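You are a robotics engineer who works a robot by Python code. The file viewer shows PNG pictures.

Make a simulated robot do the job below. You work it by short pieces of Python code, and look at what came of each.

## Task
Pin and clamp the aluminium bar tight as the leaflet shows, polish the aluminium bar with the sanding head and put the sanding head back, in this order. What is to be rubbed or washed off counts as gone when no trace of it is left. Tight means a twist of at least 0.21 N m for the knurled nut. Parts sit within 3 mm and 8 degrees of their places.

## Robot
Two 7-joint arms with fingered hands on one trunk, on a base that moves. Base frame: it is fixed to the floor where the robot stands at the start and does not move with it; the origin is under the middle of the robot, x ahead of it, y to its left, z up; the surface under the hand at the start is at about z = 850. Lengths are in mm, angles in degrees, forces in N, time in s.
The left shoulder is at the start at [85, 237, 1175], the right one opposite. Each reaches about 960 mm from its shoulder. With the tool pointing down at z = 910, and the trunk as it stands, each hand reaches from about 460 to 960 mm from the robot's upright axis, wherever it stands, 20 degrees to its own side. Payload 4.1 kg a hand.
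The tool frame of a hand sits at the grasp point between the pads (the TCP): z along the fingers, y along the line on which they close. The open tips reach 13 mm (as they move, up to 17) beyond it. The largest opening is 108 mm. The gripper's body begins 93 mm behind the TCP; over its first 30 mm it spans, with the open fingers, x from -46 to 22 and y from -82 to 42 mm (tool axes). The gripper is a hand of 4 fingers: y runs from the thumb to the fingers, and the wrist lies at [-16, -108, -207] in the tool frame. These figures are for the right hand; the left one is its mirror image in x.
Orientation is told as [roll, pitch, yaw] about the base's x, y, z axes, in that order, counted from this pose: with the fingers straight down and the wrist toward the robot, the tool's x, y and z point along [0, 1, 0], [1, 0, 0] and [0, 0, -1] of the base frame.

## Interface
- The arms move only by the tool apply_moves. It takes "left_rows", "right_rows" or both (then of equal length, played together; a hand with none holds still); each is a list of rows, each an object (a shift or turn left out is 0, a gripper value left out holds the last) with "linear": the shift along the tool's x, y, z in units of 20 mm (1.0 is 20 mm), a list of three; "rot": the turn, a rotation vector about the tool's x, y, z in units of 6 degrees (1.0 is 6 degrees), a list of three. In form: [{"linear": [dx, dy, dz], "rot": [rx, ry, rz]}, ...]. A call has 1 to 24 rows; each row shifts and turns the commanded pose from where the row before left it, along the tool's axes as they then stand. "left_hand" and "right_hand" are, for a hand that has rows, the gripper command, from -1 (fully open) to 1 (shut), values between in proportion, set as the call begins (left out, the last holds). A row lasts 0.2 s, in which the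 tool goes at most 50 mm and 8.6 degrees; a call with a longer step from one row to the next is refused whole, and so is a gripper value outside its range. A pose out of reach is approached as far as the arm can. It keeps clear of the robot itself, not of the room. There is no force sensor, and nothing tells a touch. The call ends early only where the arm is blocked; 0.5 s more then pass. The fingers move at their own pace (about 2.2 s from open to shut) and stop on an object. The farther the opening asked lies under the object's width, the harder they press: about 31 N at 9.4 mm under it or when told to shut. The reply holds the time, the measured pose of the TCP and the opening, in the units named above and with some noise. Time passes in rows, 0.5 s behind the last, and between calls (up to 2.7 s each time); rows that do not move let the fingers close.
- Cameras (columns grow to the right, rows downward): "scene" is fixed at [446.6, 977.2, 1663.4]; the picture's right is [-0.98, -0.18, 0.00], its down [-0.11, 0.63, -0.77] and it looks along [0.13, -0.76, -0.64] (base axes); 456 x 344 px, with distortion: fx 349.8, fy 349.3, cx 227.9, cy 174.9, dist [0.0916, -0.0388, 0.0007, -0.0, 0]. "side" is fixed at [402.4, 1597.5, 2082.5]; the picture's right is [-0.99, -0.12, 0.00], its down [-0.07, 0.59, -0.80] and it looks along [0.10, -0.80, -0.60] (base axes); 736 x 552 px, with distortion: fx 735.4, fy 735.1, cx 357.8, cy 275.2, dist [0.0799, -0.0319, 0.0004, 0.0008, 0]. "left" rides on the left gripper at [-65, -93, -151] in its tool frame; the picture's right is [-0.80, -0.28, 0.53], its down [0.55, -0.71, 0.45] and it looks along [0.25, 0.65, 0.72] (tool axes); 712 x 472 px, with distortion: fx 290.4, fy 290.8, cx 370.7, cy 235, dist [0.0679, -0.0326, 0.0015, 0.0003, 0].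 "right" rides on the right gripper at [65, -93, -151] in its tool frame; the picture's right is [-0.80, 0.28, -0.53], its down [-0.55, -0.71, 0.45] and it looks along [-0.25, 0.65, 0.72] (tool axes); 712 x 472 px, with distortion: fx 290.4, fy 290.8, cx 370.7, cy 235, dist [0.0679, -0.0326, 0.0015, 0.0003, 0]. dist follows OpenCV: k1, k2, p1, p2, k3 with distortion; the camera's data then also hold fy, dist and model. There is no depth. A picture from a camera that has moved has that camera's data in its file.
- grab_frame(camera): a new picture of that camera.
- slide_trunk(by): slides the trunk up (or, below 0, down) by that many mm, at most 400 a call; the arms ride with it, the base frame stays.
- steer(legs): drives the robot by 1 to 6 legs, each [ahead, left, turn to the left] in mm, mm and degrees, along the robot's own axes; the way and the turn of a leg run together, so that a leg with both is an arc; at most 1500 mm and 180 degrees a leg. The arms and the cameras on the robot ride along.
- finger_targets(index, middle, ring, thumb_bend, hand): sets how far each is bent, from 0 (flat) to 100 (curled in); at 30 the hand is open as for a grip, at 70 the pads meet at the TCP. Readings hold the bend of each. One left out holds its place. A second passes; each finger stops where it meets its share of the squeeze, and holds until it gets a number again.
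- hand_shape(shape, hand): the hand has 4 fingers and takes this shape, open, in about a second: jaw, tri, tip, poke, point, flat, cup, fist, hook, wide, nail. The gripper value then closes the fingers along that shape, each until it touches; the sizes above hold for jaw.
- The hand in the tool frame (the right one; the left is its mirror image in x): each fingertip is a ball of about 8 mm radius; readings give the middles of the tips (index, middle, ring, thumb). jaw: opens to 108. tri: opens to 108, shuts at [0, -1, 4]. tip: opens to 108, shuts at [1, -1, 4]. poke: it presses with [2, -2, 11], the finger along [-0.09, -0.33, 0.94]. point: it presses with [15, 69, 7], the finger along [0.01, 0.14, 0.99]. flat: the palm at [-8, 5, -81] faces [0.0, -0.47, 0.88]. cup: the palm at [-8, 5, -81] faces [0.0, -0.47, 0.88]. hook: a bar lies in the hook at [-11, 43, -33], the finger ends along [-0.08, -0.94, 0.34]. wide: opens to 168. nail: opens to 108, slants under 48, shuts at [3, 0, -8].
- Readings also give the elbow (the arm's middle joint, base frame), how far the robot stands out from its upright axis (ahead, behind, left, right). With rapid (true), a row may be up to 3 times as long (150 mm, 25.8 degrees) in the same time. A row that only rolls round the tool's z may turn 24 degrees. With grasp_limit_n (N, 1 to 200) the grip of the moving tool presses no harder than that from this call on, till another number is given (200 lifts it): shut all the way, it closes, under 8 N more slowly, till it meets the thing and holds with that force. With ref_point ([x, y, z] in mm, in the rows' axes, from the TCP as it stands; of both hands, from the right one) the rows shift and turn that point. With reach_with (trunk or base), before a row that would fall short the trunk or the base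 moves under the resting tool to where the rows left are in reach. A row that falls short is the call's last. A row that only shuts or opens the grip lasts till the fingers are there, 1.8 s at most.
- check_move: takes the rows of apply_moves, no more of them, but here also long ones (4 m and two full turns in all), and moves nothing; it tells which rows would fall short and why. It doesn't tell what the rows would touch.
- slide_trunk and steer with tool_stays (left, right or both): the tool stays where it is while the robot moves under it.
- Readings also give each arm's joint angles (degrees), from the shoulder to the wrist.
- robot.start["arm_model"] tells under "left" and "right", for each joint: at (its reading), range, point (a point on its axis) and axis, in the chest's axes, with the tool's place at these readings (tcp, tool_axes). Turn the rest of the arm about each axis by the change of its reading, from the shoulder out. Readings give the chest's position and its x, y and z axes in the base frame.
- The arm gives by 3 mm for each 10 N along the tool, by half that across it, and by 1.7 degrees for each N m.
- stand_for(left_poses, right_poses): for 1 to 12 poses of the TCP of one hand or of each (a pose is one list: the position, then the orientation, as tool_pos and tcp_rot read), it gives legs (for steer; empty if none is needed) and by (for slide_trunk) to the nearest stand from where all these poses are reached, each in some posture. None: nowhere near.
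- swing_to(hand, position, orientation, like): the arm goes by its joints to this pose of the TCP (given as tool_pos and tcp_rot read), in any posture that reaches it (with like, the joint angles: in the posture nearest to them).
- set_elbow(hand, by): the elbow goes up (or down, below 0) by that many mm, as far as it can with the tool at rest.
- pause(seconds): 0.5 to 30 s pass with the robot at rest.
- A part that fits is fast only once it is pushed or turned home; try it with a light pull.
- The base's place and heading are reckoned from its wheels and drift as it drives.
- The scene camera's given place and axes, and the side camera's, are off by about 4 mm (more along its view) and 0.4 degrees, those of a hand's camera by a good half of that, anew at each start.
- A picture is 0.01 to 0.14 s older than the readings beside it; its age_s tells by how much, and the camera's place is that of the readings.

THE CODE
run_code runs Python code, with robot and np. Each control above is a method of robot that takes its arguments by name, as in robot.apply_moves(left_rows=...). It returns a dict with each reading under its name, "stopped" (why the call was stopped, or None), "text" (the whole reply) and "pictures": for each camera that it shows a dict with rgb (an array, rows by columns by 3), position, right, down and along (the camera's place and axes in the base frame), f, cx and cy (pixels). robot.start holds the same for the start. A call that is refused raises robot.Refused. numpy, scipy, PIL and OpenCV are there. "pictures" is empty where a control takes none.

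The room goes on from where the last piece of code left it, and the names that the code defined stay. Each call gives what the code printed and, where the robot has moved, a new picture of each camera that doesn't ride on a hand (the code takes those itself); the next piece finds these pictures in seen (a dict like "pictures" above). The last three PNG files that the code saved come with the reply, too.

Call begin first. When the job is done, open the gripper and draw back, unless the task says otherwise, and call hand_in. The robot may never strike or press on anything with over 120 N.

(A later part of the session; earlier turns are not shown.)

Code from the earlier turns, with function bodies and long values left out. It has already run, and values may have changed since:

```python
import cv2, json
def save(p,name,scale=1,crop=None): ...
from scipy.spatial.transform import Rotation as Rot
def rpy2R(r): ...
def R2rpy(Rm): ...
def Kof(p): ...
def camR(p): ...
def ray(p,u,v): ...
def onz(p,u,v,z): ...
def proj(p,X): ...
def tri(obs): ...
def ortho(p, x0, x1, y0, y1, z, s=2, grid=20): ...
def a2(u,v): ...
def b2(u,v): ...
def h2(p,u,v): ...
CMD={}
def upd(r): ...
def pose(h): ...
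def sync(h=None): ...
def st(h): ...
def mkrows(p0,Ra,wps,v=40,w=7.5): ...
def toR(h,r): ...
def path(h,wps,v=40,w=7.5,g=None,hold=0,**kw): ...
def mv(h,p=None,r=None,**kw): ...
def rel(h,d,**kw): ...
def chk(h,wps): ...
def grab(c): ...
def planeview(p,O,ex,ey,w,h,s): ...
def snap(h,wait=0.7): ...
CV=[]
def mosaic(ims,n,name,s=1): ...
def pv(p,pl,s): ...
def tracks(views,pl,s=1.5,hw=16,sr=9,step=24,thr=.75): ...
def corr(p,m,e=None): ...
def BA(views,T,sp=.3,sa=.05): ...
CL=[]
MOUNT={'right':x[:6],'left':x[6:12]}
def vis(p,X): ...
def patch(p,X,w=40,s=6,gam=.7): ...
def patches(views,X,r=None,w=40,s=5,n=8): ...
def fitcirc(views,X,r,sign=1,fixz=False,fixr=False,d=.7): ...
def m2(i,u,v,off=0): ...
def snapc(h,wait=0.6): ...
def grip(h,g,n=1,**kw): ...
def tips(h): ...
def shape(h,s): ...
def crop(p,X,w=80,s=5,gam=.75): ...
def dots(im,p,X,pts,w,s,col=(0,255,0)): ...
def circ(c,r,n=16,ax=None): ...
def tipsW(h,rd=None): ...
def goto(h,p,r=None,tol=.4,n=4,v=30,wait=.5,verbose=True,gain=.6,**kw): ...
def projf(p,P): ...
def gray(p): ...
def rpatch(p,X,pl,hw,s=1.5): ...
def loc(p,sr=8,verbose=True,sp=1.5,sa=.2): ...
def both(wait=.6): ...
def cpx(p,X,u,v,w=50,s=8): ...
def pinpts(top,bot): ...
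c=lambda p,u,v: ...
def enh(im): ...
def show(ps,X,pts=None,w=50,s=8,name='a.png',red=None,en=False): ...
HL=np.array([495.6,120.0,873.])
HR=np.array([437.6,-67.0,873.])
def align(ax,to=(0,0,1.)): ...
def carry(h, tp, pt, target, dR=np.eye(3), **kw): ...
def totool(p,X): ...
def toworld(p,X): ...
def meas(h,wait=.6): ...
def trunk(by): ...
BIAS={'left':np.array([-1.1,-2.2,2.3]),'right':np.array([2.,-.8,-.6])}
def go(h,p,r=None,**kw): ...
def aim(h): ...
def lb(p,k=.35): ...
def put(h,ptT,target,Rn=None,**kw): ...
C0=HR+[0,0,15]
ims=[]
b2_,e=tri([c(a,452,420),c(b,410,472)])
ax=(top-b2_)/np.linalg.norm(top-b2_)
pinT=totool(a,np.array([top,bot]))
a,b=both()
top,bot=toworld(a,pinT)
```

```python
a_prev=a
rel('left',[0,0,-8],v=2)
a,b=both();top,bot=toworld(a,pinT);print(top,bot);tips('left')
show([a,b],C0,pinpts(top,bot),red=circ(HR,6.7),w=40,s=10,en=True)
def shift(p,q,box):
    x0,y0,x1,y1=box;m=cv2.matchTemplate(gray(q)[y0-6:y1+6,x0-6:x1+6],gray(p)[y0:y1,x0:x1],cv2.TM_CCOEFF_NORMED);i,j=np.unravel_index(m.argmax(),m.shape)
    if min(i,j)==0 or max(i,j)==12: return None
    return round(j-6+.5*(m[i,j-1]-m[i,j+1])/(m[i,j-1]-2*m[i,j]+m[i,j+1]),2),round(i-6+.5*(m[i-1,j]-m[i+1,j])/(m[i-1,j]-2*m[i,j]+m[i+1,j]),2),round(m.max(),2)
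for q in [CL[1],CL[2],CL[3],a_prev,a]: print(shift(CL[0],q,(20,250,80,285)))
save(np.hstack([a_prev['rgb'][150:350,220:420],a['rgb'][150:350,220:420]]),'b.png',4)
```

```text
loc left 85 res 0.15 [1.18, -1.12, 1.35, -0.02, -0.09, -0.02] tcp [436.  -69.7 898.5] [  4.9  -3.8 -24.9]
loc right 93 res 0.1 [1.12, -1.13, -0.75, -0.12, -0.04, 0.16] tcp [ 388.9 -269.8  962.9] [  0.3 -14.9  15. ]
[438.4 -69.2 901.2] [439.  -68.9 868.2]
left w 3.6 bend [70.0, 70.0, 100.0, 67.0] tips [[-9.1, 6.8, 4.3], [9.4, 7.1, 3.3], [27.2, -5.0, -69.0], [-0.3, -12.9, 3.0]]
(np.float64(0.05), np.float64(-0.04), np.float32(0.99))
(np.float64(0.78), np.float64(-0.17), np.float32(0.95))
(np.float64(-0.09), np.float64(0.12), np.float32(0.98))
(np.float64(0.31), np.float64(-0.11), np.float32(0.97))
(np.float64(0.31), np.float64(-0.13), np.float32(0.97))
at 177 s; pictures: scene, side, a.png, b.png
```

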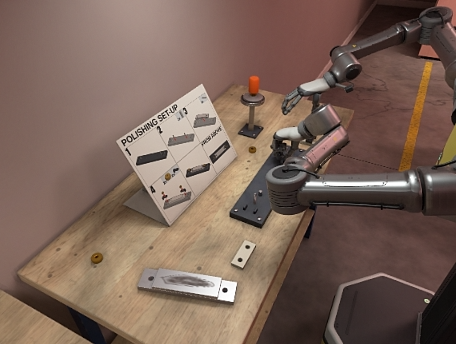

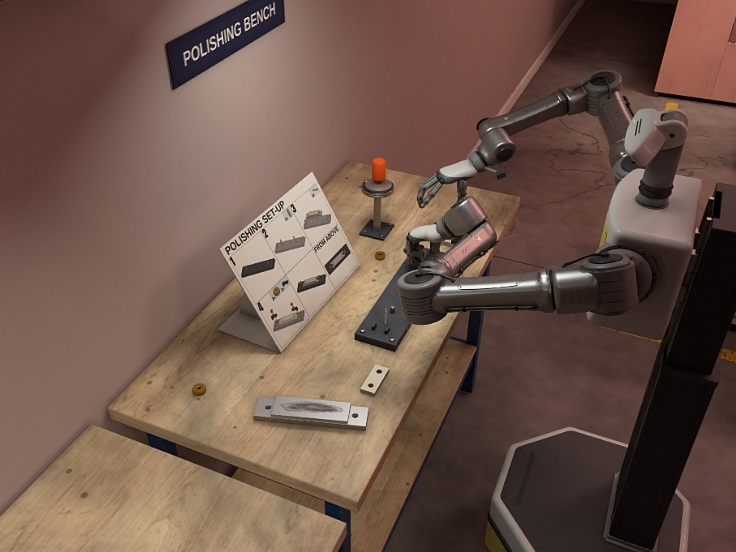

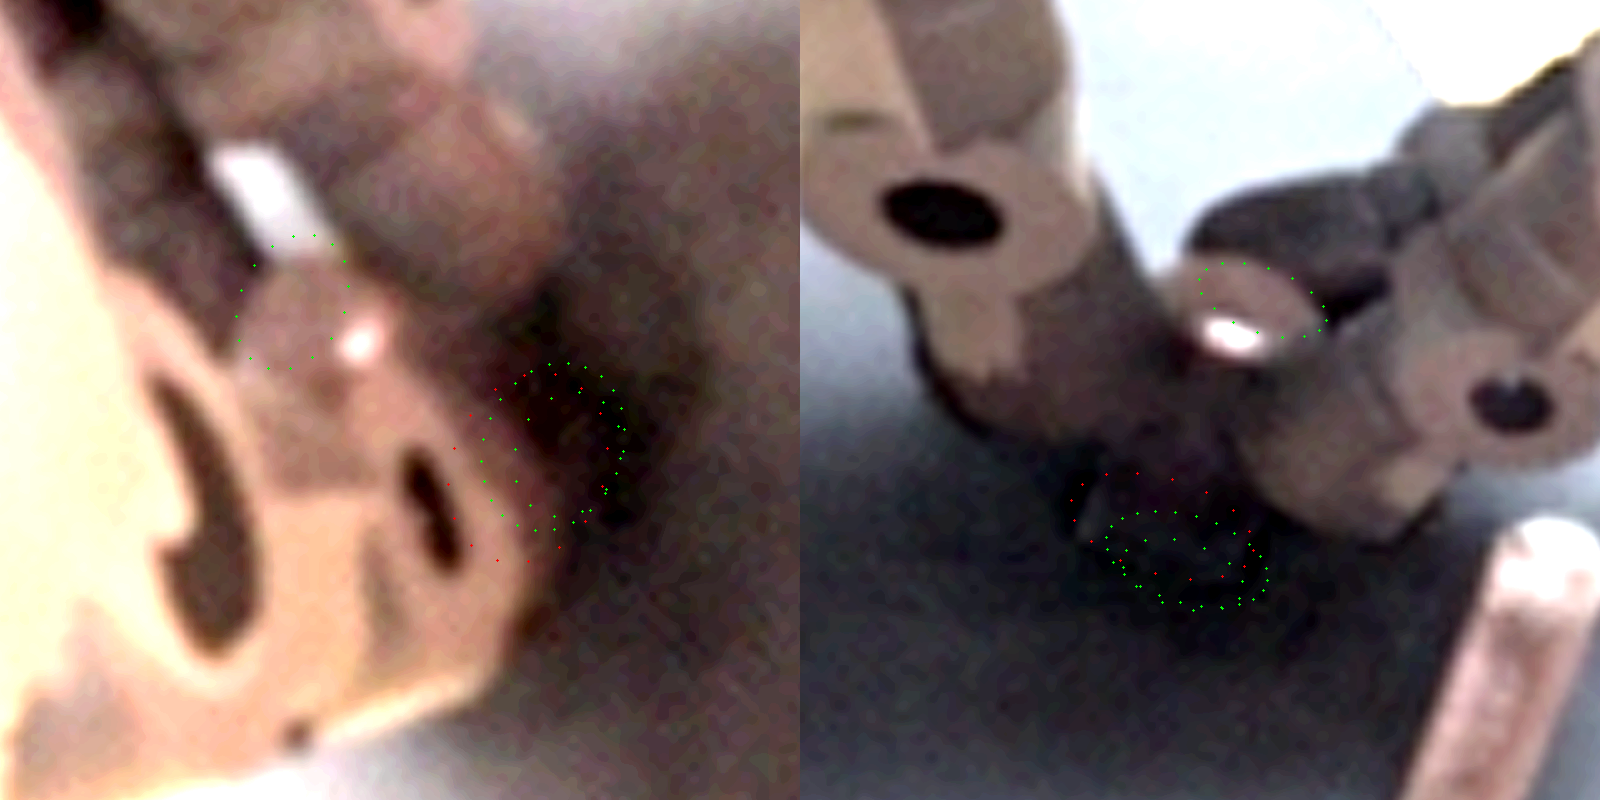

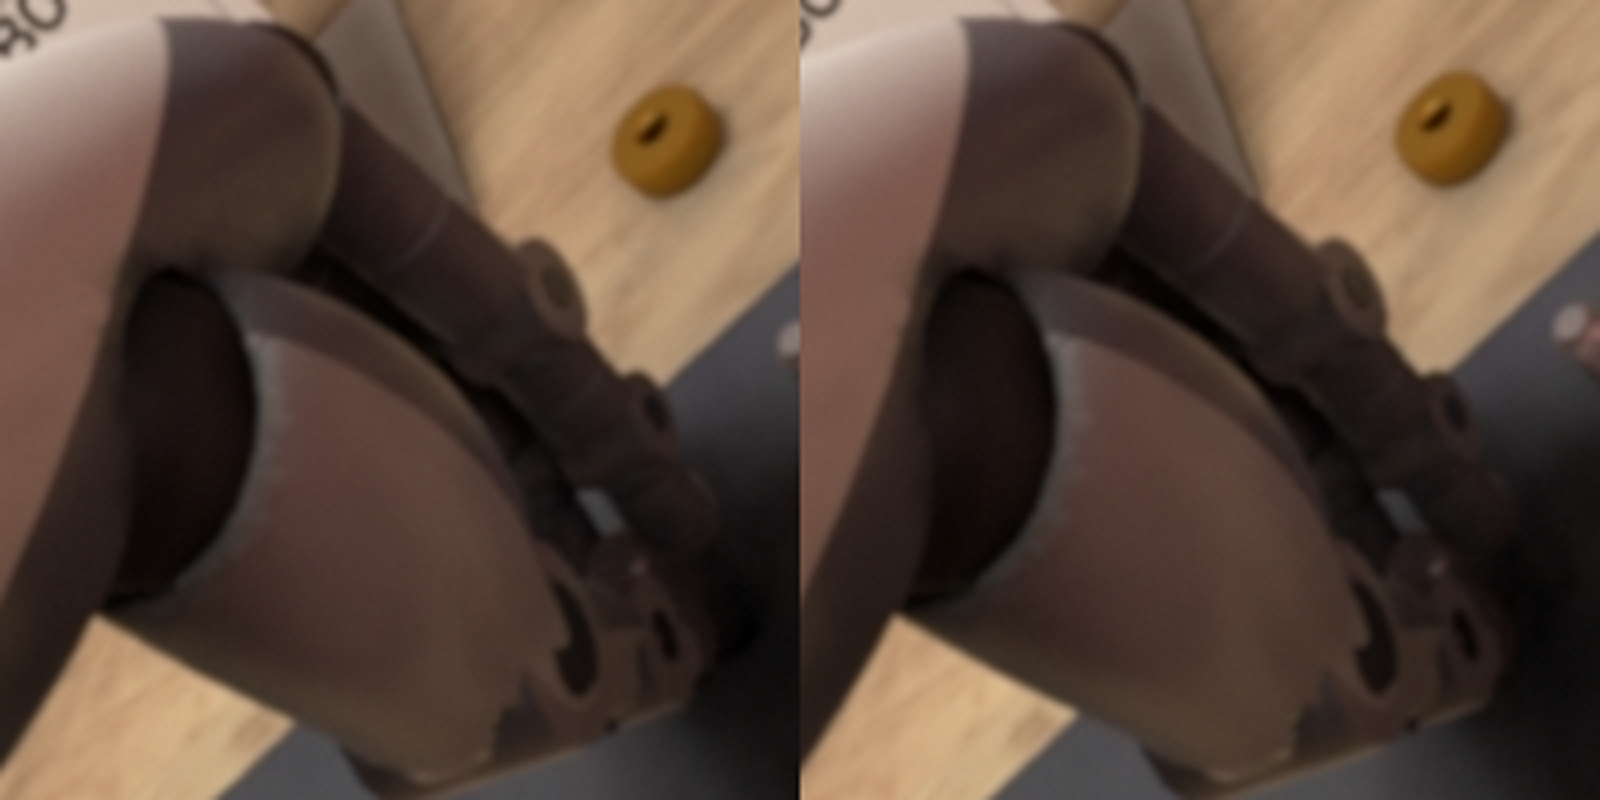

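```python
rel('left',[0,0.5,-8.5],v=2)
grip('left',0.45,2);upd(robot.pause(seconds=.5));tips('left')
rel('left',[0,0,30],v=10)
for nm,vs in(('right',CV),('left',CL)):
    ts=np.array([p['tR'].T@(p['position']-p['tp']) for p in vs]);Rs=Rot.from_matrix([p['tR'].T@camR(p).T for p in vs])
    print(nm,ts.mean(0),ts.std(0).round(2).tolist(),np.degrees((Rs*Rs.mean().inv()).magnitude()).round(2).tolist())
a,b=both()
C0=HR+[0,0,10]
show([a,b],C0,circ(HR+[0,0,18.5],4.5),red=circ(HR,6.7),w=40,s=10,en=True)
```

```text
left w 27.3 bend [59.0, 59.0, 95.0, 60.0] tips [[-9.8, 21.8, 5.0], [9.0, 22.2, 4.7], [26.5, -8.7, -59.8], [0.8, -22.5, 2.6]]
right [  65.8  -92.7 -151.7] [0.88, 0.83, 1.08] [0.07, 0.2, 0.12, 0.15, 0.23, 0.15, 0.17, 0.03, 0.09]
left [ -64.9  -93.3 -151.5] [1.06, 1.11, 0.86] [0.14, 0.13, 0.1, 0.17, 0.13, 0.15, 0.09, 0.11, 0.1]
loc left 83 res 0.14 [0.33, -1.46, 0.43, -0.05, 0.09, -0.02] tcp [436.  -69.2 918.2] [  4.8  -4.  -25.1]
loc right 92 res 0.1 [1.05, -1.05, -0.81, -0.11, -0.04, 0.18] tcp [ 388.8 -269.7  962.8] [  0.3 -14.9  15. ]
at 182 s; pictures: scene, side, a.png
```

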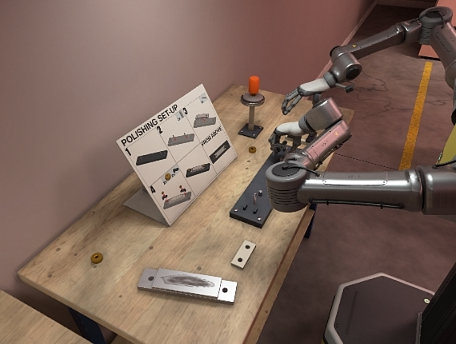

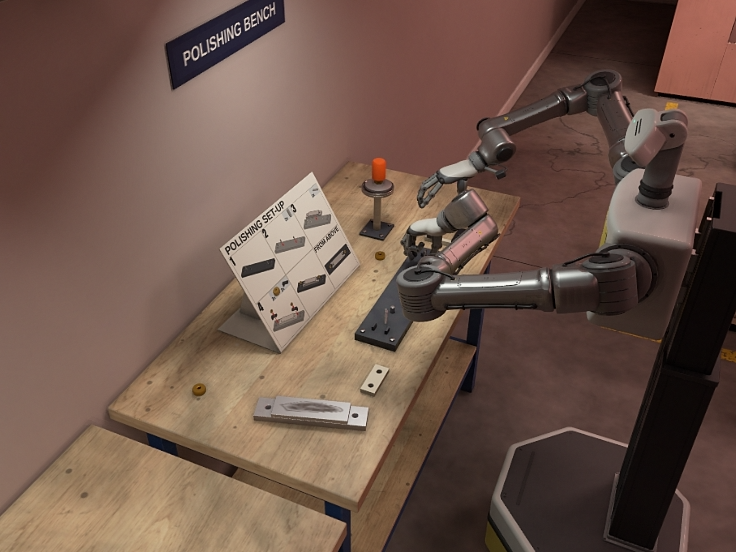

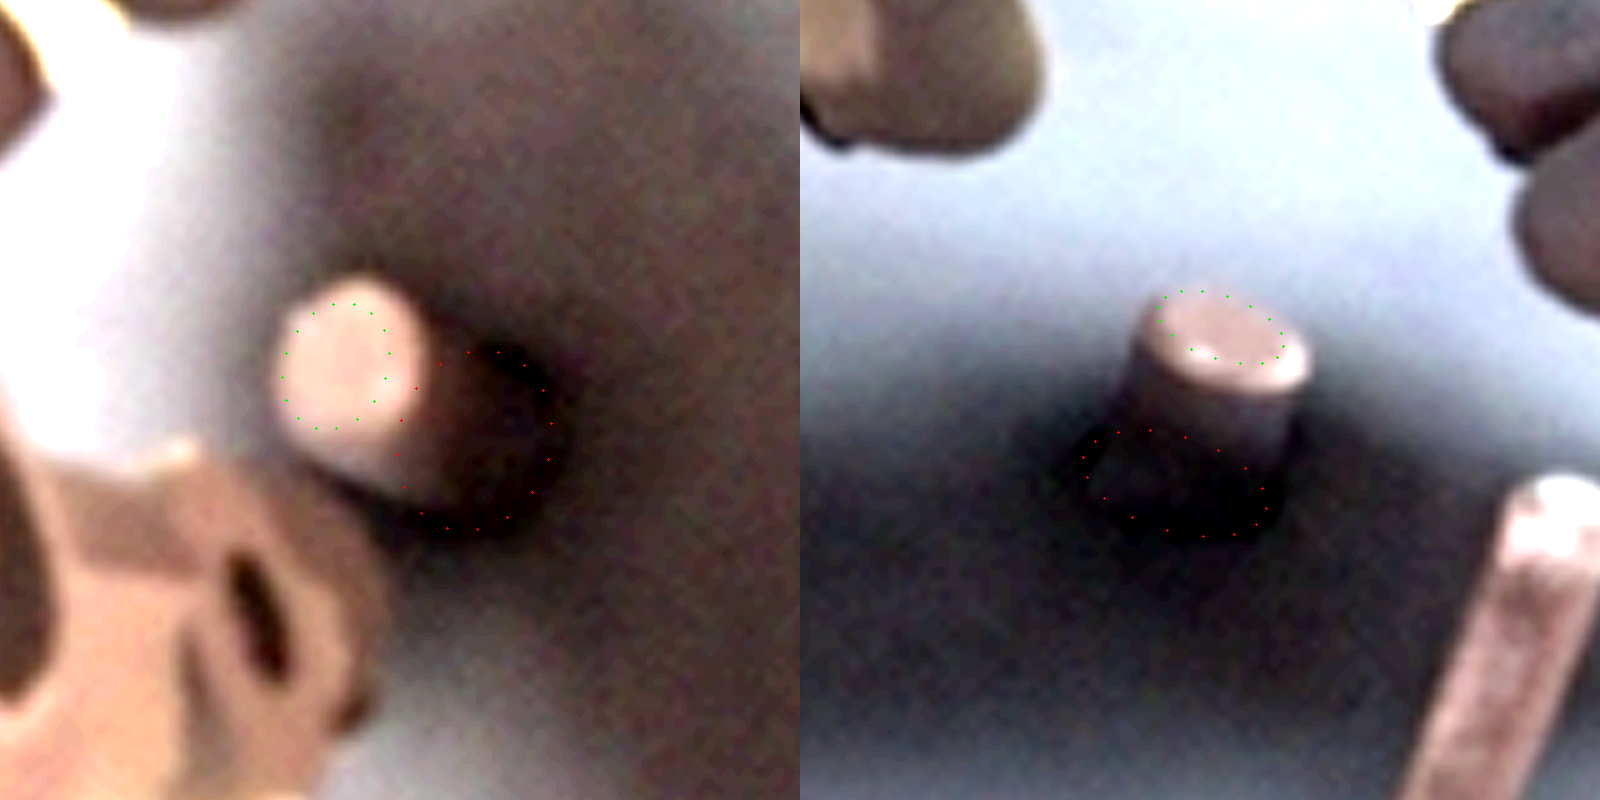

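```python
Mx=np.diag([-1.,1,1])
Rr=Rot.from_matrix([p['tR'].T@camR(p).T for p in CV]+[Mx@p['tR'].T@camR(p).T@Mx for p in CL]).mean().as_matrix()
print(Rr.T.round(3).tolist())
CT={}
for h,(t,Rm) in {'right':(np.array([65.3,-93,-151.4]),Rr),'left':(np.array([-65.3,-93,-151.4]),Mx@Rr@Mx)}.items():
    m=MOUNT[h];CT[h]=(t+Rm@m[:3],Rm@Rot.from_rotvec(m[3:],degrees=True).as_matrix().T)
_loc=loc
def loc(p,verbose=True,**kw):
    q=_loc(p,verbose=False,**kw);t,Rm=CT[p['hand']];q['tR']=camR(q).T@Rm.T;q['tp']=q['position']-q['tR']@t
    if verbose: print('loc',p['hand'],'tcp',q['tp'],R2rpy(q['tR']),'true-cmd',q['tp']-CMD[p['hand']][0],'true-read',q['tp']-p['tp'])
    return q
rel('left',[0,0,20])
for d in [(0,0,-5),(0,0,-5),(0,0,-5),(1,0,0),(1,0,0),(-1,0,0),(-1,0,0),(0,1,0),(0,1,0),(0,-1,0),(0,-1,0),(0,0,5),(0,0,5)]:
    rel('left',d,v=5);p=meas('left');print(d,'true-cmd',p['tp']-CMD['left'][0],'read-cmd',pose('left')[0]-CMD['left'][0],R2rpy(p['tR']))
```

```text
[[-0.797, 0.283, -0.533], [-0.55, -0.705, 0.447], [-0.249, 0.65, 0.718]]
(0, 0, -5) true-cmd [-1.1 -1.8  1.9] read-cmd [-1.8 -1.6  2.3] [  4.8  -3.9 -25. ]
(0, 0, -5) true-cmd [-0.5 -2.1  1.9] read-cmd [-0.1 -2.1  1.9] [  4.8  -3.9 -25. ]
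(0, 0, -5) true-cmd [-1.4 -1.7  1.3] read-cmd [-0.8 -0.9  0.9] [  4.8  -3.9 -25. ]
(1, 0, 0) true-cmd [-1.5 -2.2  1.2] read-cmd [-1.3 -1.7  0.7] [  4.8  -3.9 -25. ]
(1, 0, 0) true-cmd [-1.1 -2.7  1.9] read-cmd [-0.8 -2.4  1.5] [  4.8  -3.9 -25. ]
(-1, 0, 0) true-cmd [-0.8 -2.3  1.8] read-cmd [-0.4 -1.8  1.5] [  4.8  -3.9 -25. ]
(-1, 0, 0) true-cmd [-1.3 -1.9  1.8] read-cmd [-2.9 -1.7  0.9] [  4.8  -3.9 -25. ]
(0, 1, 0) true-cmd [-0.8 -2.2  1.8] read-cmd [-1.7 -1.6  0.9] [  4.9  -3.9 -25. ]
(0, 1, 0) true-cmd [-1.4 -2.6  1.8] read-cmd [-2.7 -3.1  1.6] [  4.9  -3.9 -25. ]
(0, -1, 0) true-cmd [-0.9 -1.9  1.9] read-cmd [-2.2 -2.4  1.7] [  4.9  -3.9 -25. ]
(0, -1, 0) true-cmd [-1.7 -1.6  1.5] read-cmd [-3.4 -1.7  0.6] [  4.8  -3.9 -25. ]
(0, 0, 5) true-cmd [-2.1 -2.1  1.8] read-cmd [-2.5 -2.4  0.9] [  4.8  -3.9 -25. ]
(0, 0, 5) true-cmd [-1.3 -2.   2. ] read-cmd [-2.  -1.5  1.2] [  4.9  -3.9 -25. ]
at 197 s; pictures: scene, side
```

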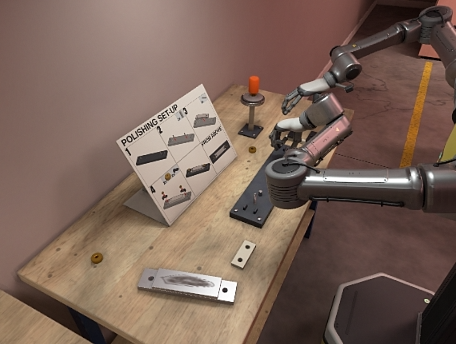

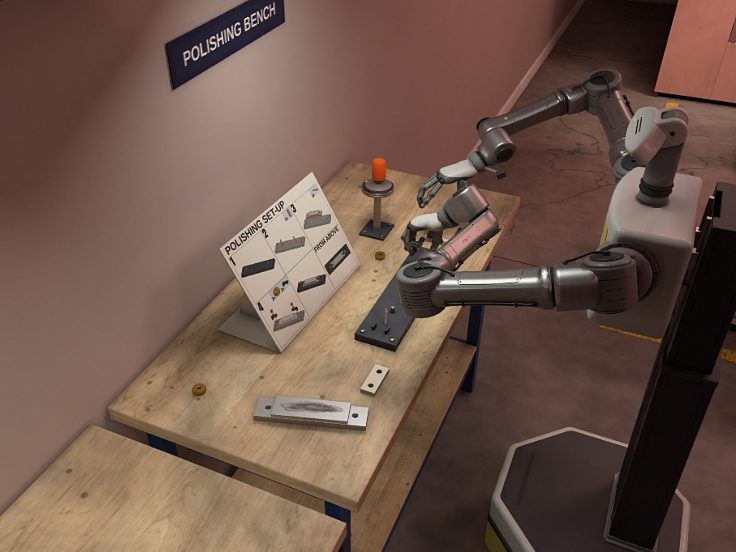

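```python
BIAS['left']=np.array([-1.2,-2.1,1.7])
go('left',[HR[0],HR[1],950],[0,0,-25]);shape('left','poke')
pk=np.array([-2,-2,11.])
for H,yaw in((HR,-25),(HL,-17)):
    put('left',pk,H+[0,0,70],[0,0,yaw]);put('left',pk,H+[0,0,24],v=15);tips('left')
    put('left',pk,H+[0,0,14.5],v=2);a,b=both();tips('left')
    if H is HR: show([a,b],H+[0,0,18],circ(H+[0,0,18.5],4.5),w=40,s=10,en=True)
    put('left',pk,H+[0,0,70],v=15)
go('left',[560,400,1000],[0,0,-17])
mv('right',[440,-110,980],[0,0,20]);b1=meas('right')
mv('right',[490,50,980],[0,0,20]);b2=meas('right')
mv('right',[420,-170,980],[0,0,-10]);b3=meas('right')
for p in(b1,b2,b3):p['nomask']=False
for H in(HL,HR): print(fitcirc([b1,b2,b3],H+[0,0,19],4.5,-1))
save(np.vstack([patches([b1,b2,b3],H+[0,0,19],4.5,n=3,s=8) for H in(HL,HR)]),'b.png')
```

```text
left w 0.2 bend [66.0, 90.0, 93.0, 100.0] tips [[-2.6, 6.0, 5.1], [9.2, -4.4, -46.0], [27.1, -7.8, -56.8], [-6.1, -1.4, -40.9]]
left w 0.2 bend [71.0, 93.0, 95.0, 100.0] tips [[-2.1, 1.3, 4.3], [10.0, -4.4, -49.8], [27.1, -7.8, -60.2], [-6.2, -2.6, -44.5]]
loc left tcp [439.2 -66.3 900.8] [ -0.2  -0.2 -24.8] true-cmd [-2.3 -2.4  4. ] true-read [ 1.2 -0.  -0. ]
loc right tcp [ 387.8 -269.1  964.2] [  0.3 -14.8  15.1] true-cmd [ 2.8  0.9 -0.8] true-read [-0.1 -0.6  0.4]
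left w 0.2 bend [71.0, 93.0, 95.0, 100.0] tips [[-2.1, 1.3, 4.3], [10.0, -4.4, -49.8], [27.1, -7.8, -60.2], [-6.2, -2.6, -44.5]]
left w 0.2 bend [71.0, 93.0, 95.0, 100.0] tips [[-3.0, 1.2, 3.7], [10.0, -4.4, -49.8], [27.1, -7.8, -60.2], [-5.7, -2.7, -44.7]]
loc left tcp [497.3 121.8 900.6] [ -0.1  -0.3 -17.1] true-cmd [-2.  -1.7  3.8] true-read [ 0.6 -0.1  0.7]
loc right tcp [ 387.8 -268.9  964.3] [  0.3 -14.8  15.1] true-cmd [ 2.8  1.1 -0.7] true-read [-0.1 -0.7  0.4]
left w 0.2 bend [71.0, 93.0, 95.0, 100.0] tips [[-1.7, 0.3, 3.6], [10.0, -4.4, -49.8], [27.1, -7.8, -60.2], [-5.9, -3.4, -44.7]]
(array([495.5, 120.1, 890.2,   5.1]), np.float64(0.82))
(array([436.5, -66.8, 893.1,   4.7]), np.float64(0.96))
at 221 s; pictures: scene, side, a.png, b.png
```

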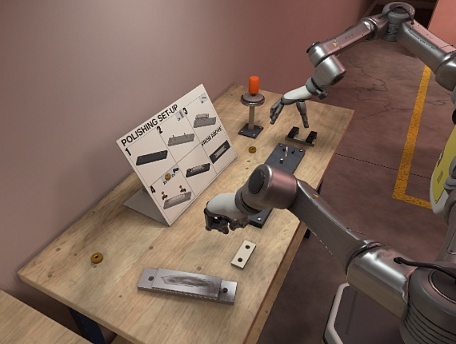

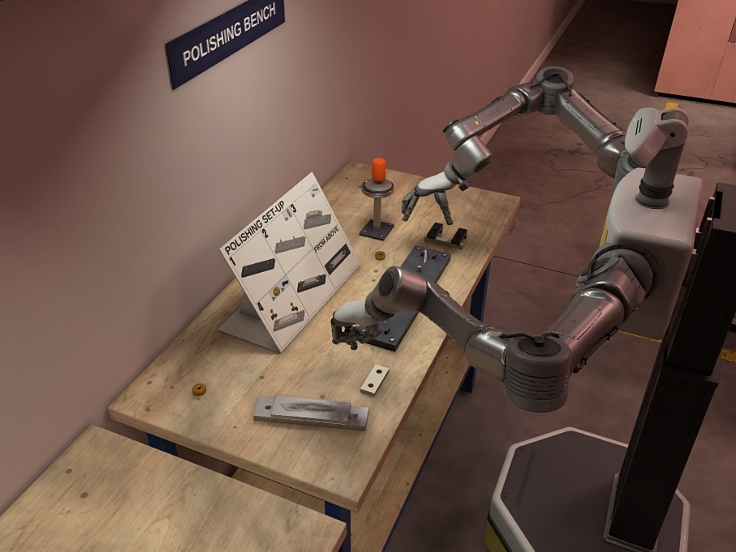

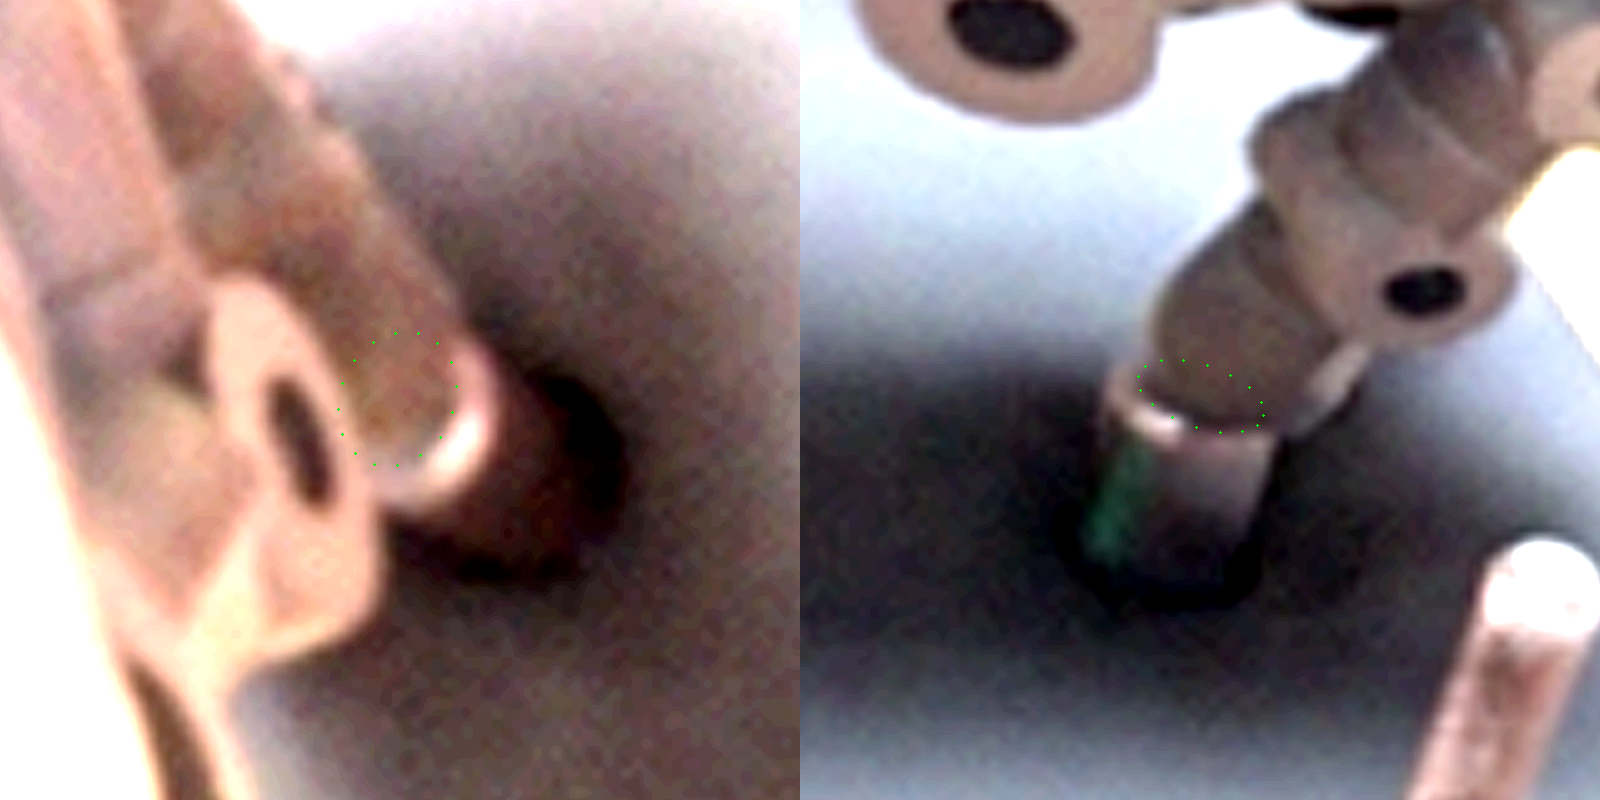

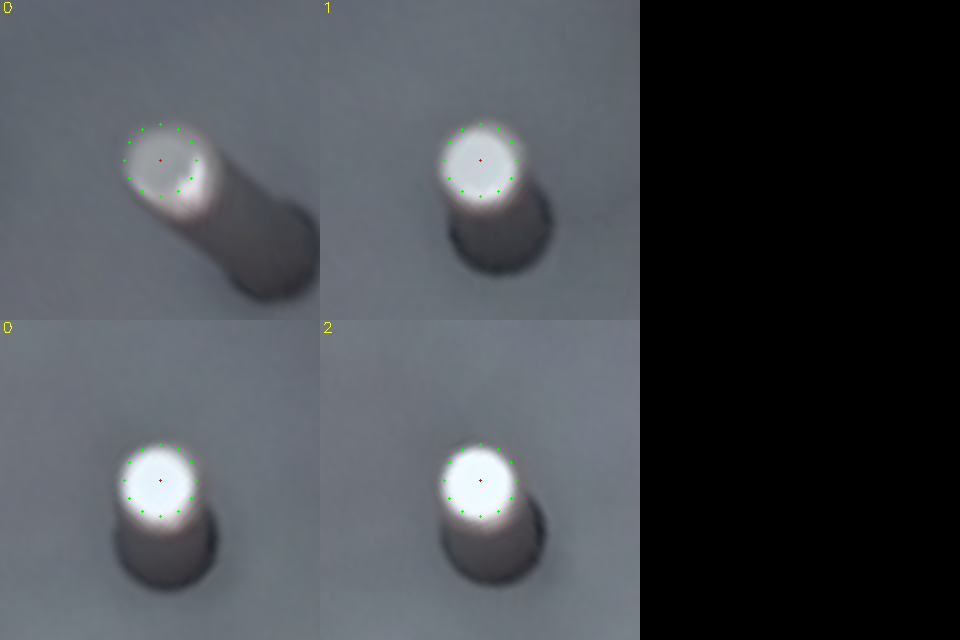

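```python
shape('left','jaw');grip('left',-1,2)
BV=[]
for P,O in [([640,560,980],[0,5,-10]),([730,570,970],[0,0,-10]),([740,500,980],[0,0,-70]),([630,490,980],[0,0,-70])]:
    go('left',P,O);p=meas('left');p['nomask']=False;BV.append(p);st('left')
go('left',[700,640,1080],[0,0,-50])
mv('right',[480,100,1000],[0,0,20]);mv('right',[600,300,1000],[0,-10,45]);st('right');p=meas('right');p['nomask']=False;BV.append(p)
mosaic(BV,3,'a.png',.8)
save(np.hstack([ortho(p,500,800,420,540,869,3,0) for p in BV]),'b.png')
```

```text
left w 100.9 bend [32.0, 35.0, 34.0, 28.0] tips [[-6.6, 58.2, 5.5], [10.8, 54.0, 3.5], [29.2, 56.8, 1.0], [7.2, -58.4, 1.8]]
left t 225.3 pos [638.8, 563.1, 978.8] rot [-0.3, 5.0, -10.0] w 105.9 bend [31.0, 30.0, 30.0, 31.0] | cmd [641.2 562.1 978.3] [  0.   5. -10.] 
   q [44.6, 97.6, -52.5, 101.4, 82.5, -49.7, 30.5] elb [219.8, 696.1, 1241.5]
left t 227.4 pos [729.5, 571.9, 970.8] rot [0.0, 0.1, -10.2] w 105.9 bend [31.0, 30.0, 30.0, 31.0] | cmd [731.2 572.1 968.3] [  0.   0. -10.] 
   q [52.2, 85.6, -55.0, 82.0, 82.0, -49.2, 20.2] elb [281.4, 664.2, 1195.5]
left t 230.9 pos [738.0, 500.9, 978.2] rot [0.0, -0.1, -70.0] w 105.9 bend [31.0, 30.0, 30.0, 31.0] | cmd [741.2 502.1 978.3] [  0.   0. -70.] 
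   q [64.8, 66.3, -42.6, 45.7, 108.7, -82.6, -62.1] elb [369.2, 563.4, 1173.2]
left t 232.7 pos [629.1, 491.9, 976.8] rot [0.0, -0.1, -70.0] w 105.9 bend [31.0, 30.0, 30.0, 31.0] | cmd [631.2 492.1 978.3] [  0.   0. -70.] 
   q [45.4, 86.8, -40.1, 86.4, 118.6, -66.0, -47.5] elb [266.5, 674.4, 1197.1]
time_s: 239.1
left_tool_pos: [695.6, 642.7, 1079.6]
left_tcp_rot: [-0.1, -0.2, -49.8]
left_gripper_width: 105.9
left_shape: jaw
left_bend: [31.0, 30.0, 30.0, 31.0]
left_fingertips: [[-7.6, 58.7, 5.1], [10.2, 60.8, 4.3], [27.2, 61.7, 0.8], [7.4, -61.0, 2.4]]
left_joint angles: [63.4, 82.2, -41.4, 49.
right t 239.1 pos [589.2, 278.6, 996.7] rot [0.2, -8.8, 42.2] w 108.1 bend [30.0, 30.0, 30.0, 30.0] | cmd [589.2 278.6 996.7] [ 0.2 -8.8 42.2] 
   q [94.8, 7.3, -76.2, 54.2, -92.8, 42.1, -171.0] elb [297.8, -98.3, 1206.7]
at 240 s; pictures: scene, side, a.png, b.png
```

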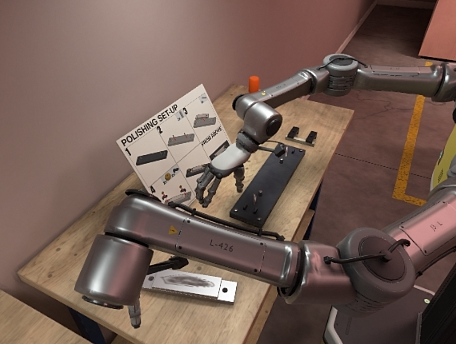

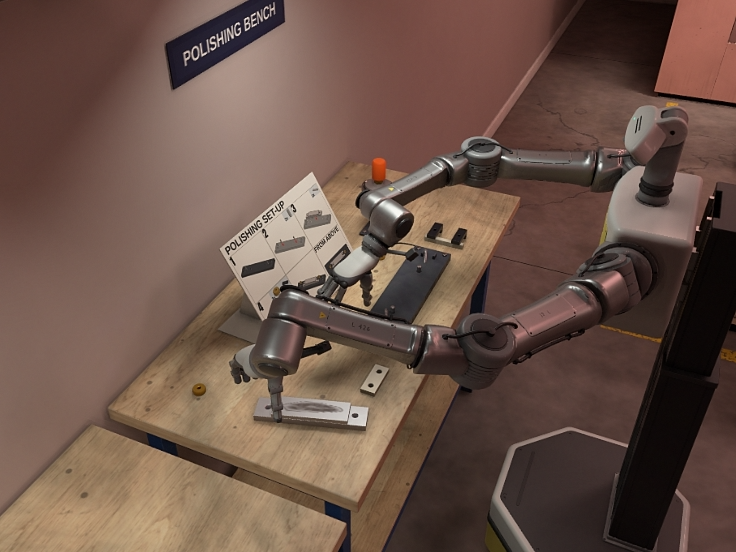

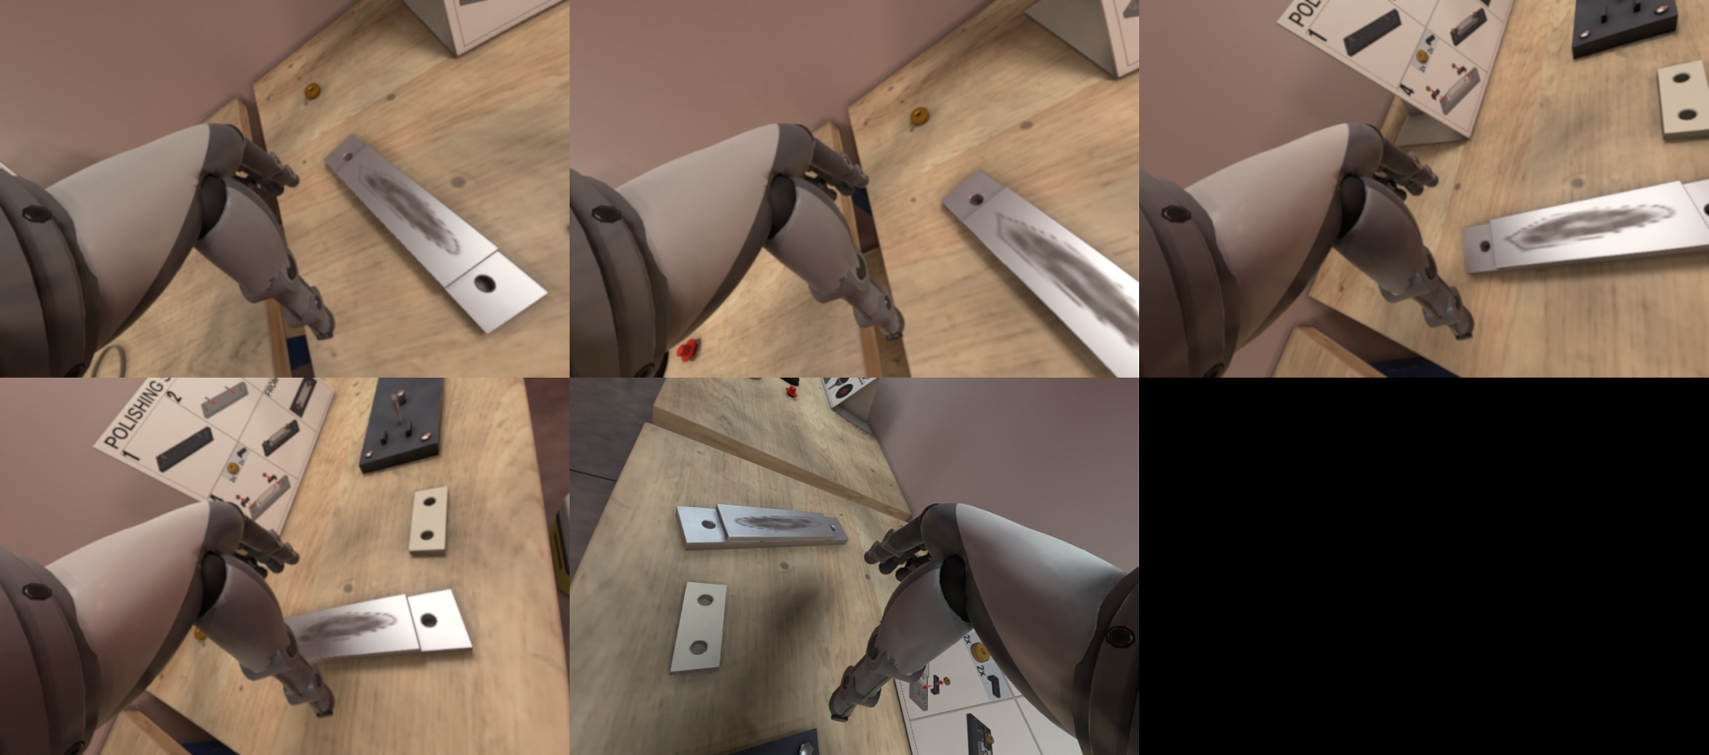

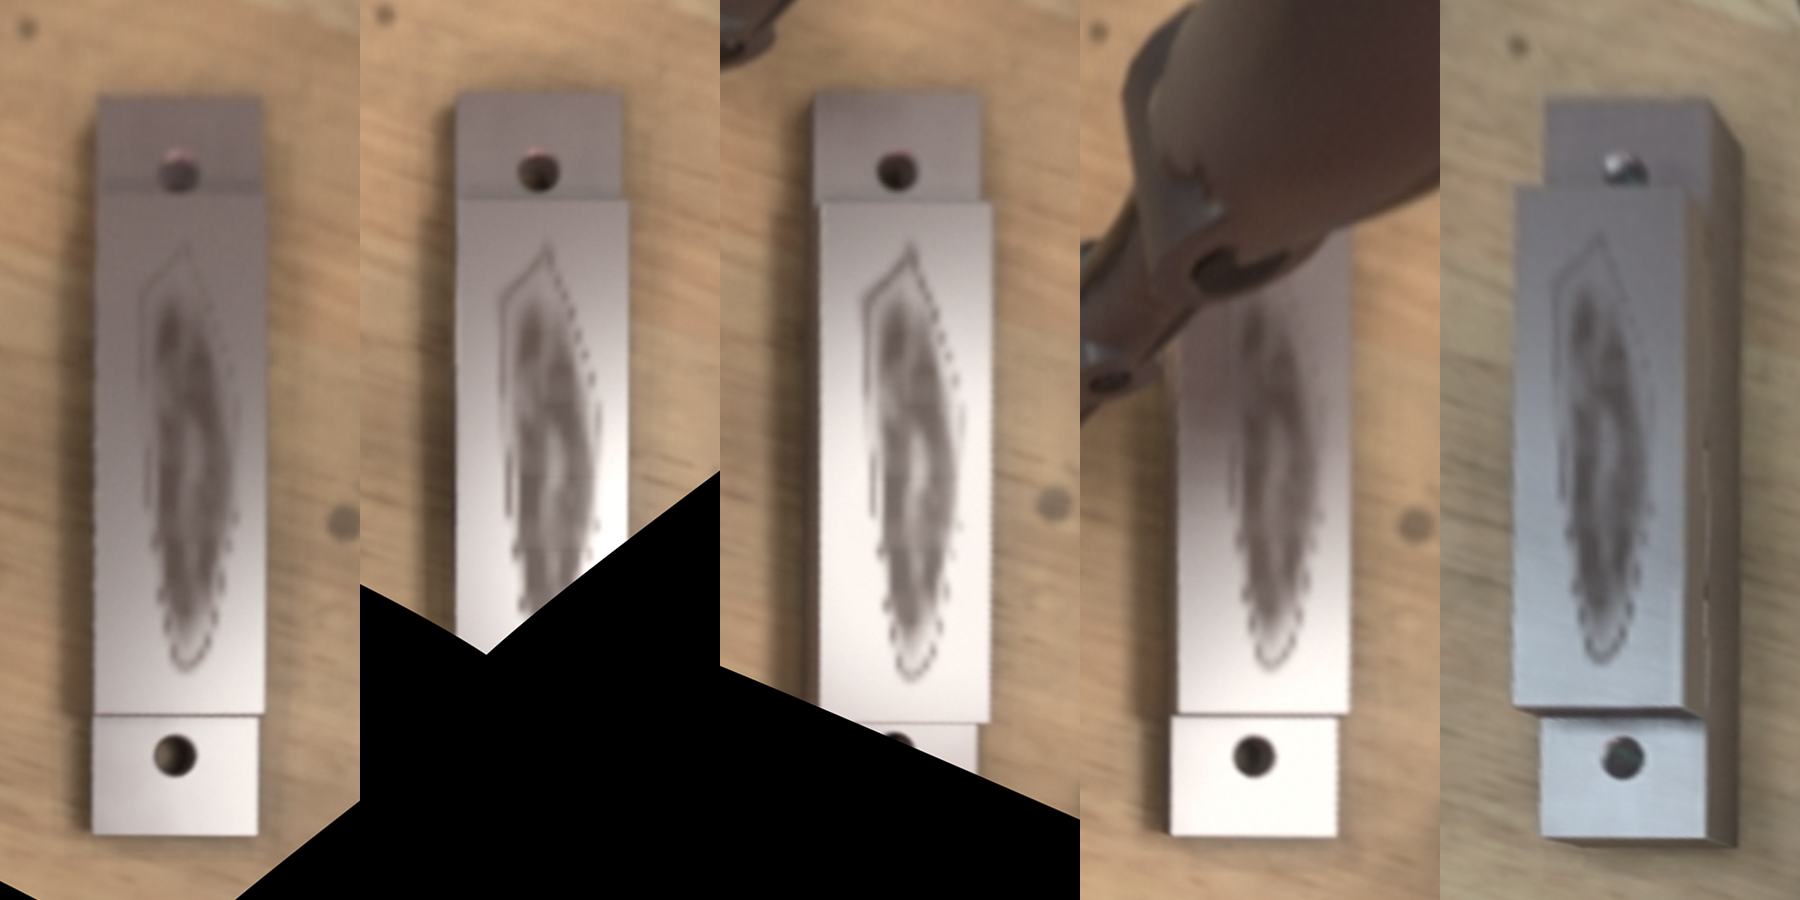

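```python
def o2(i,u,v,z=869): return (BV[i],*proj(BV[i],[800-v/3,540-(u-360*i)/3,z]))
print('holeN',tri([o2(0,175,755),o2(3,1254,756),o2(4,1622,758)]))
print('holeF',tri([o2(0,179,173),o2(1,538,172),o2(2,897,171),o2(4,1626,173)]))
print('cNL',tri([o2(0,92,834),o2(3,1171,835),o2(4,1540,837)]),'cNR',tri([o2(0,258,835),o2(3,1337,836),o2(4,1706,838)]))
print('cFL',tri([o2(0,97,96),o2(1,457,94),o2(2,815,93),o2(4,1546,98)]),'cFR',tri([o2(0,262,97),o2(1,622,95),o2(2,980,94),o2(4,1709,99)]))
print('topNR',tri([o2(0,264,713),o2(2,990,722),o2(3,1349,713),o2(4,1682,707)]),'topFR',tri([o2(1,628,200),o2(2,992,202),o2(4,1682,188)]))
print('stain ends',tri([o2(0,187,668),o2(2,911,677),o2(3,1271,667),o2(4,1599,661)]),tri([o2(1,546,247),o2(2,911,247),o2(4,1602,234)]))
hN,q=fitcirc(BV,np.array([548,481,867.]),7);hF,q2=fitcirc(BV,np.array([743,481,867.]),7);print(hN,q,hF,q2)
print('nut1',tri([(BV[0],312/.8,89/.8),(BV[1],(919-569.6)/.8,114/.8)]))
```

```text
holeN (array([548.2, 481.3, 866.6]), [0.2, 0.1, 0.1])
holeF (array([744.1, 480. , 866.6]), [0.0, 0.3, 0.2, 0.6])
cNL (array([521.6, 509.2, 866.4]), [0.1, 0.1, 0.0]) cNR (array([521.3, 453.3, 866.4]), [0.1, 0.1, 0.0])
cFL (array([770.5, 507.5, 866. ]), [0.1, 0.1, 0.1, 0.2]) cFR (array([769.7, 452.1, 866.6]), [0.1, 0.2, 0.2, 0.1])
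topNR (array([561.7, 453.5, 876.4]), [0.3, 0.2, 0.1, 0.2]) topFR (array([729.8, 453.1, 876.9]), [0.2, 0.3, 0.5])
stain ends (array([576.3, 479.2, 877.5]), [0.3, 0.4, 0.1, 0.5]) (array([715.1, 479.3, 876.5]), [0.2, 0.6, 0.4])
[548.2 481.5 866.    6.6] 0.93 [744.2 479.7 865.1   5.9] 0.58
nut1 (array([919.2, 434.3, 857.8]), [0.1, 0.1])
at 240 s; pictures: none, as the robot has not moved
```

```python
def path(h,wps,v=40,w=7.5,g=None,hold=0,**kw):
    wps=[(np.array(CMD[h][0] if p is None else p,float),toR(h,r)) for p,r in wps]
    rows=mkrows(*CMD[h],wps,v,w)+[{'linear':[0,0,0],'rot':[0,0,0]}]*hold
    for i in range(0,len(rows),24):
        a={h+'_rows':rows[i:i+24]}
        if g is not None: a[h+'_hand']=g
        r=upd(robot.apply_moves(**a,**kw))
        if r['stopped'] or 'short' in r['text']:
            print('!!',r['text'][r['text'].find('chest axes'):]);upd(robot.pause(seconds=.6));sync(h);BIAS[h]=np.zeros(3);raise RuntimeError('move cut short')
    CMD[h]=[wps[-1][0].copy(),wps[-1][1].copy()]
    return r
BIAS['right']=np.zeros(3)
mv('right',[520,200,1000],[0,-10,25]);p=meas('right');lb(p,1);print(R2rpy(p['tR']))
chk('left',[([641,480.6,950],[0,0,-90.4]),([641,480.6,869],[0,0,-90.4])])
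go('left',[641,480.6,950],[0,0,-90.4]);grip('left',-.55,2);tips('left')
go('left',[641,480.6,905],v=15);a,b=both();lb(a,.8);st('left')
BC=np.array([646.1,480.65,851.])
def barpts(C,Rb):
    P=[]
    for s in(-1,1):
        P+=list(circ([s*98,0,16],7,12))
        P+=[[s*124,y,z] for y in np.linspace(-28,28,8) for z in(16,)]+[[s*124,y,0] for y in(-28,28)]
        P+=[[s*84,y,26] for y in np.linspace(-28,28,8)]+[[x,s*28,26] for x in np.linspace(-84,84,15)]+[[x,s*28,0] for x in np.linspace(-124,124,15)]
    return np.array(P)@Rb.T+C
Rz=lambda d:Rot.from_euler('z',d,degrees=True).as_matrix()
def full(p,pts=None,red=None,s=2,gam=.8):
    im=(255*(cv2.resize(p['rgb'],None,fx=s,fy=s,interpolation=cv2.INTER_CUBIC)/255.)**gam).astype('u1')
    for P,col in((pts,(0,255,0)),(red,(255,0,0))):
        if P is None: continue
        u,v=projf(p,np.array(P,float))
        for x_,y_ in zip(u,v): cv2.circle(im,(int(round((x_+.5)*s-.5)),int(round((y_+.5)*s-.5))),1,col,-1)
    return im
save(full(a,barpts(BC,Rz(-.38))),'a.png');save(full(b,barpts(BC,Rz(-.38))),'b.png')
```

```text
true-cmd [-0.3  2.4  1.9] bias [-0.3  2.4  1.9]
[ -0.  -10.1  24.9]
every row is in reach
left fingertips at the last pose, as now bent (base frame): [[630.0, 420.0, 865.0], [648.0, 418.0, 866.0], [665.0, 417.0, 870.0], [646.0, 540.0, 868.0]]
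left w 85.3 bend [39.0, 39.0, 39.0, 39.0] tips [[-9.2, 48.0, 4.8], [10.6, 50.2, 3.9], [27.1, 49.9, -0.7], [7.0, -49.9, 2.9]]
loc left tcp [639.1 482.  905. ] [ -0.1  -0.2 -90.2] true-cmd [-3.1 -0.7  1.7] true-read [-1.   0.5 -0.3]
loc right tcp [ 520.2  202.6 1001.9] [  0.  -10.   24.9] true-cmd [0.2 2.6 1.9] true-read [ 1.1  0.1 -1. ]
  true-cmd [-3.1 -0.7  1.7] bias [-2.7 -1.   1.7]
left t 246.6 pos [640.1, 481.5, 905.3] rot [-0.1, -0.3, -90.2] w 85.0 bend [39.0, 39.0, 39.0, 39.0] | cmd [642.2 482.7 903.3] [  0.    0.  -90.4] 
   q [47.5, 75.2, -40.3, 72.6, 118.2, -79.2, -70.6] elb [312.8, 634.9, 1144.9]
at 247 s; pictures: scene, side, a.png, b.png
```

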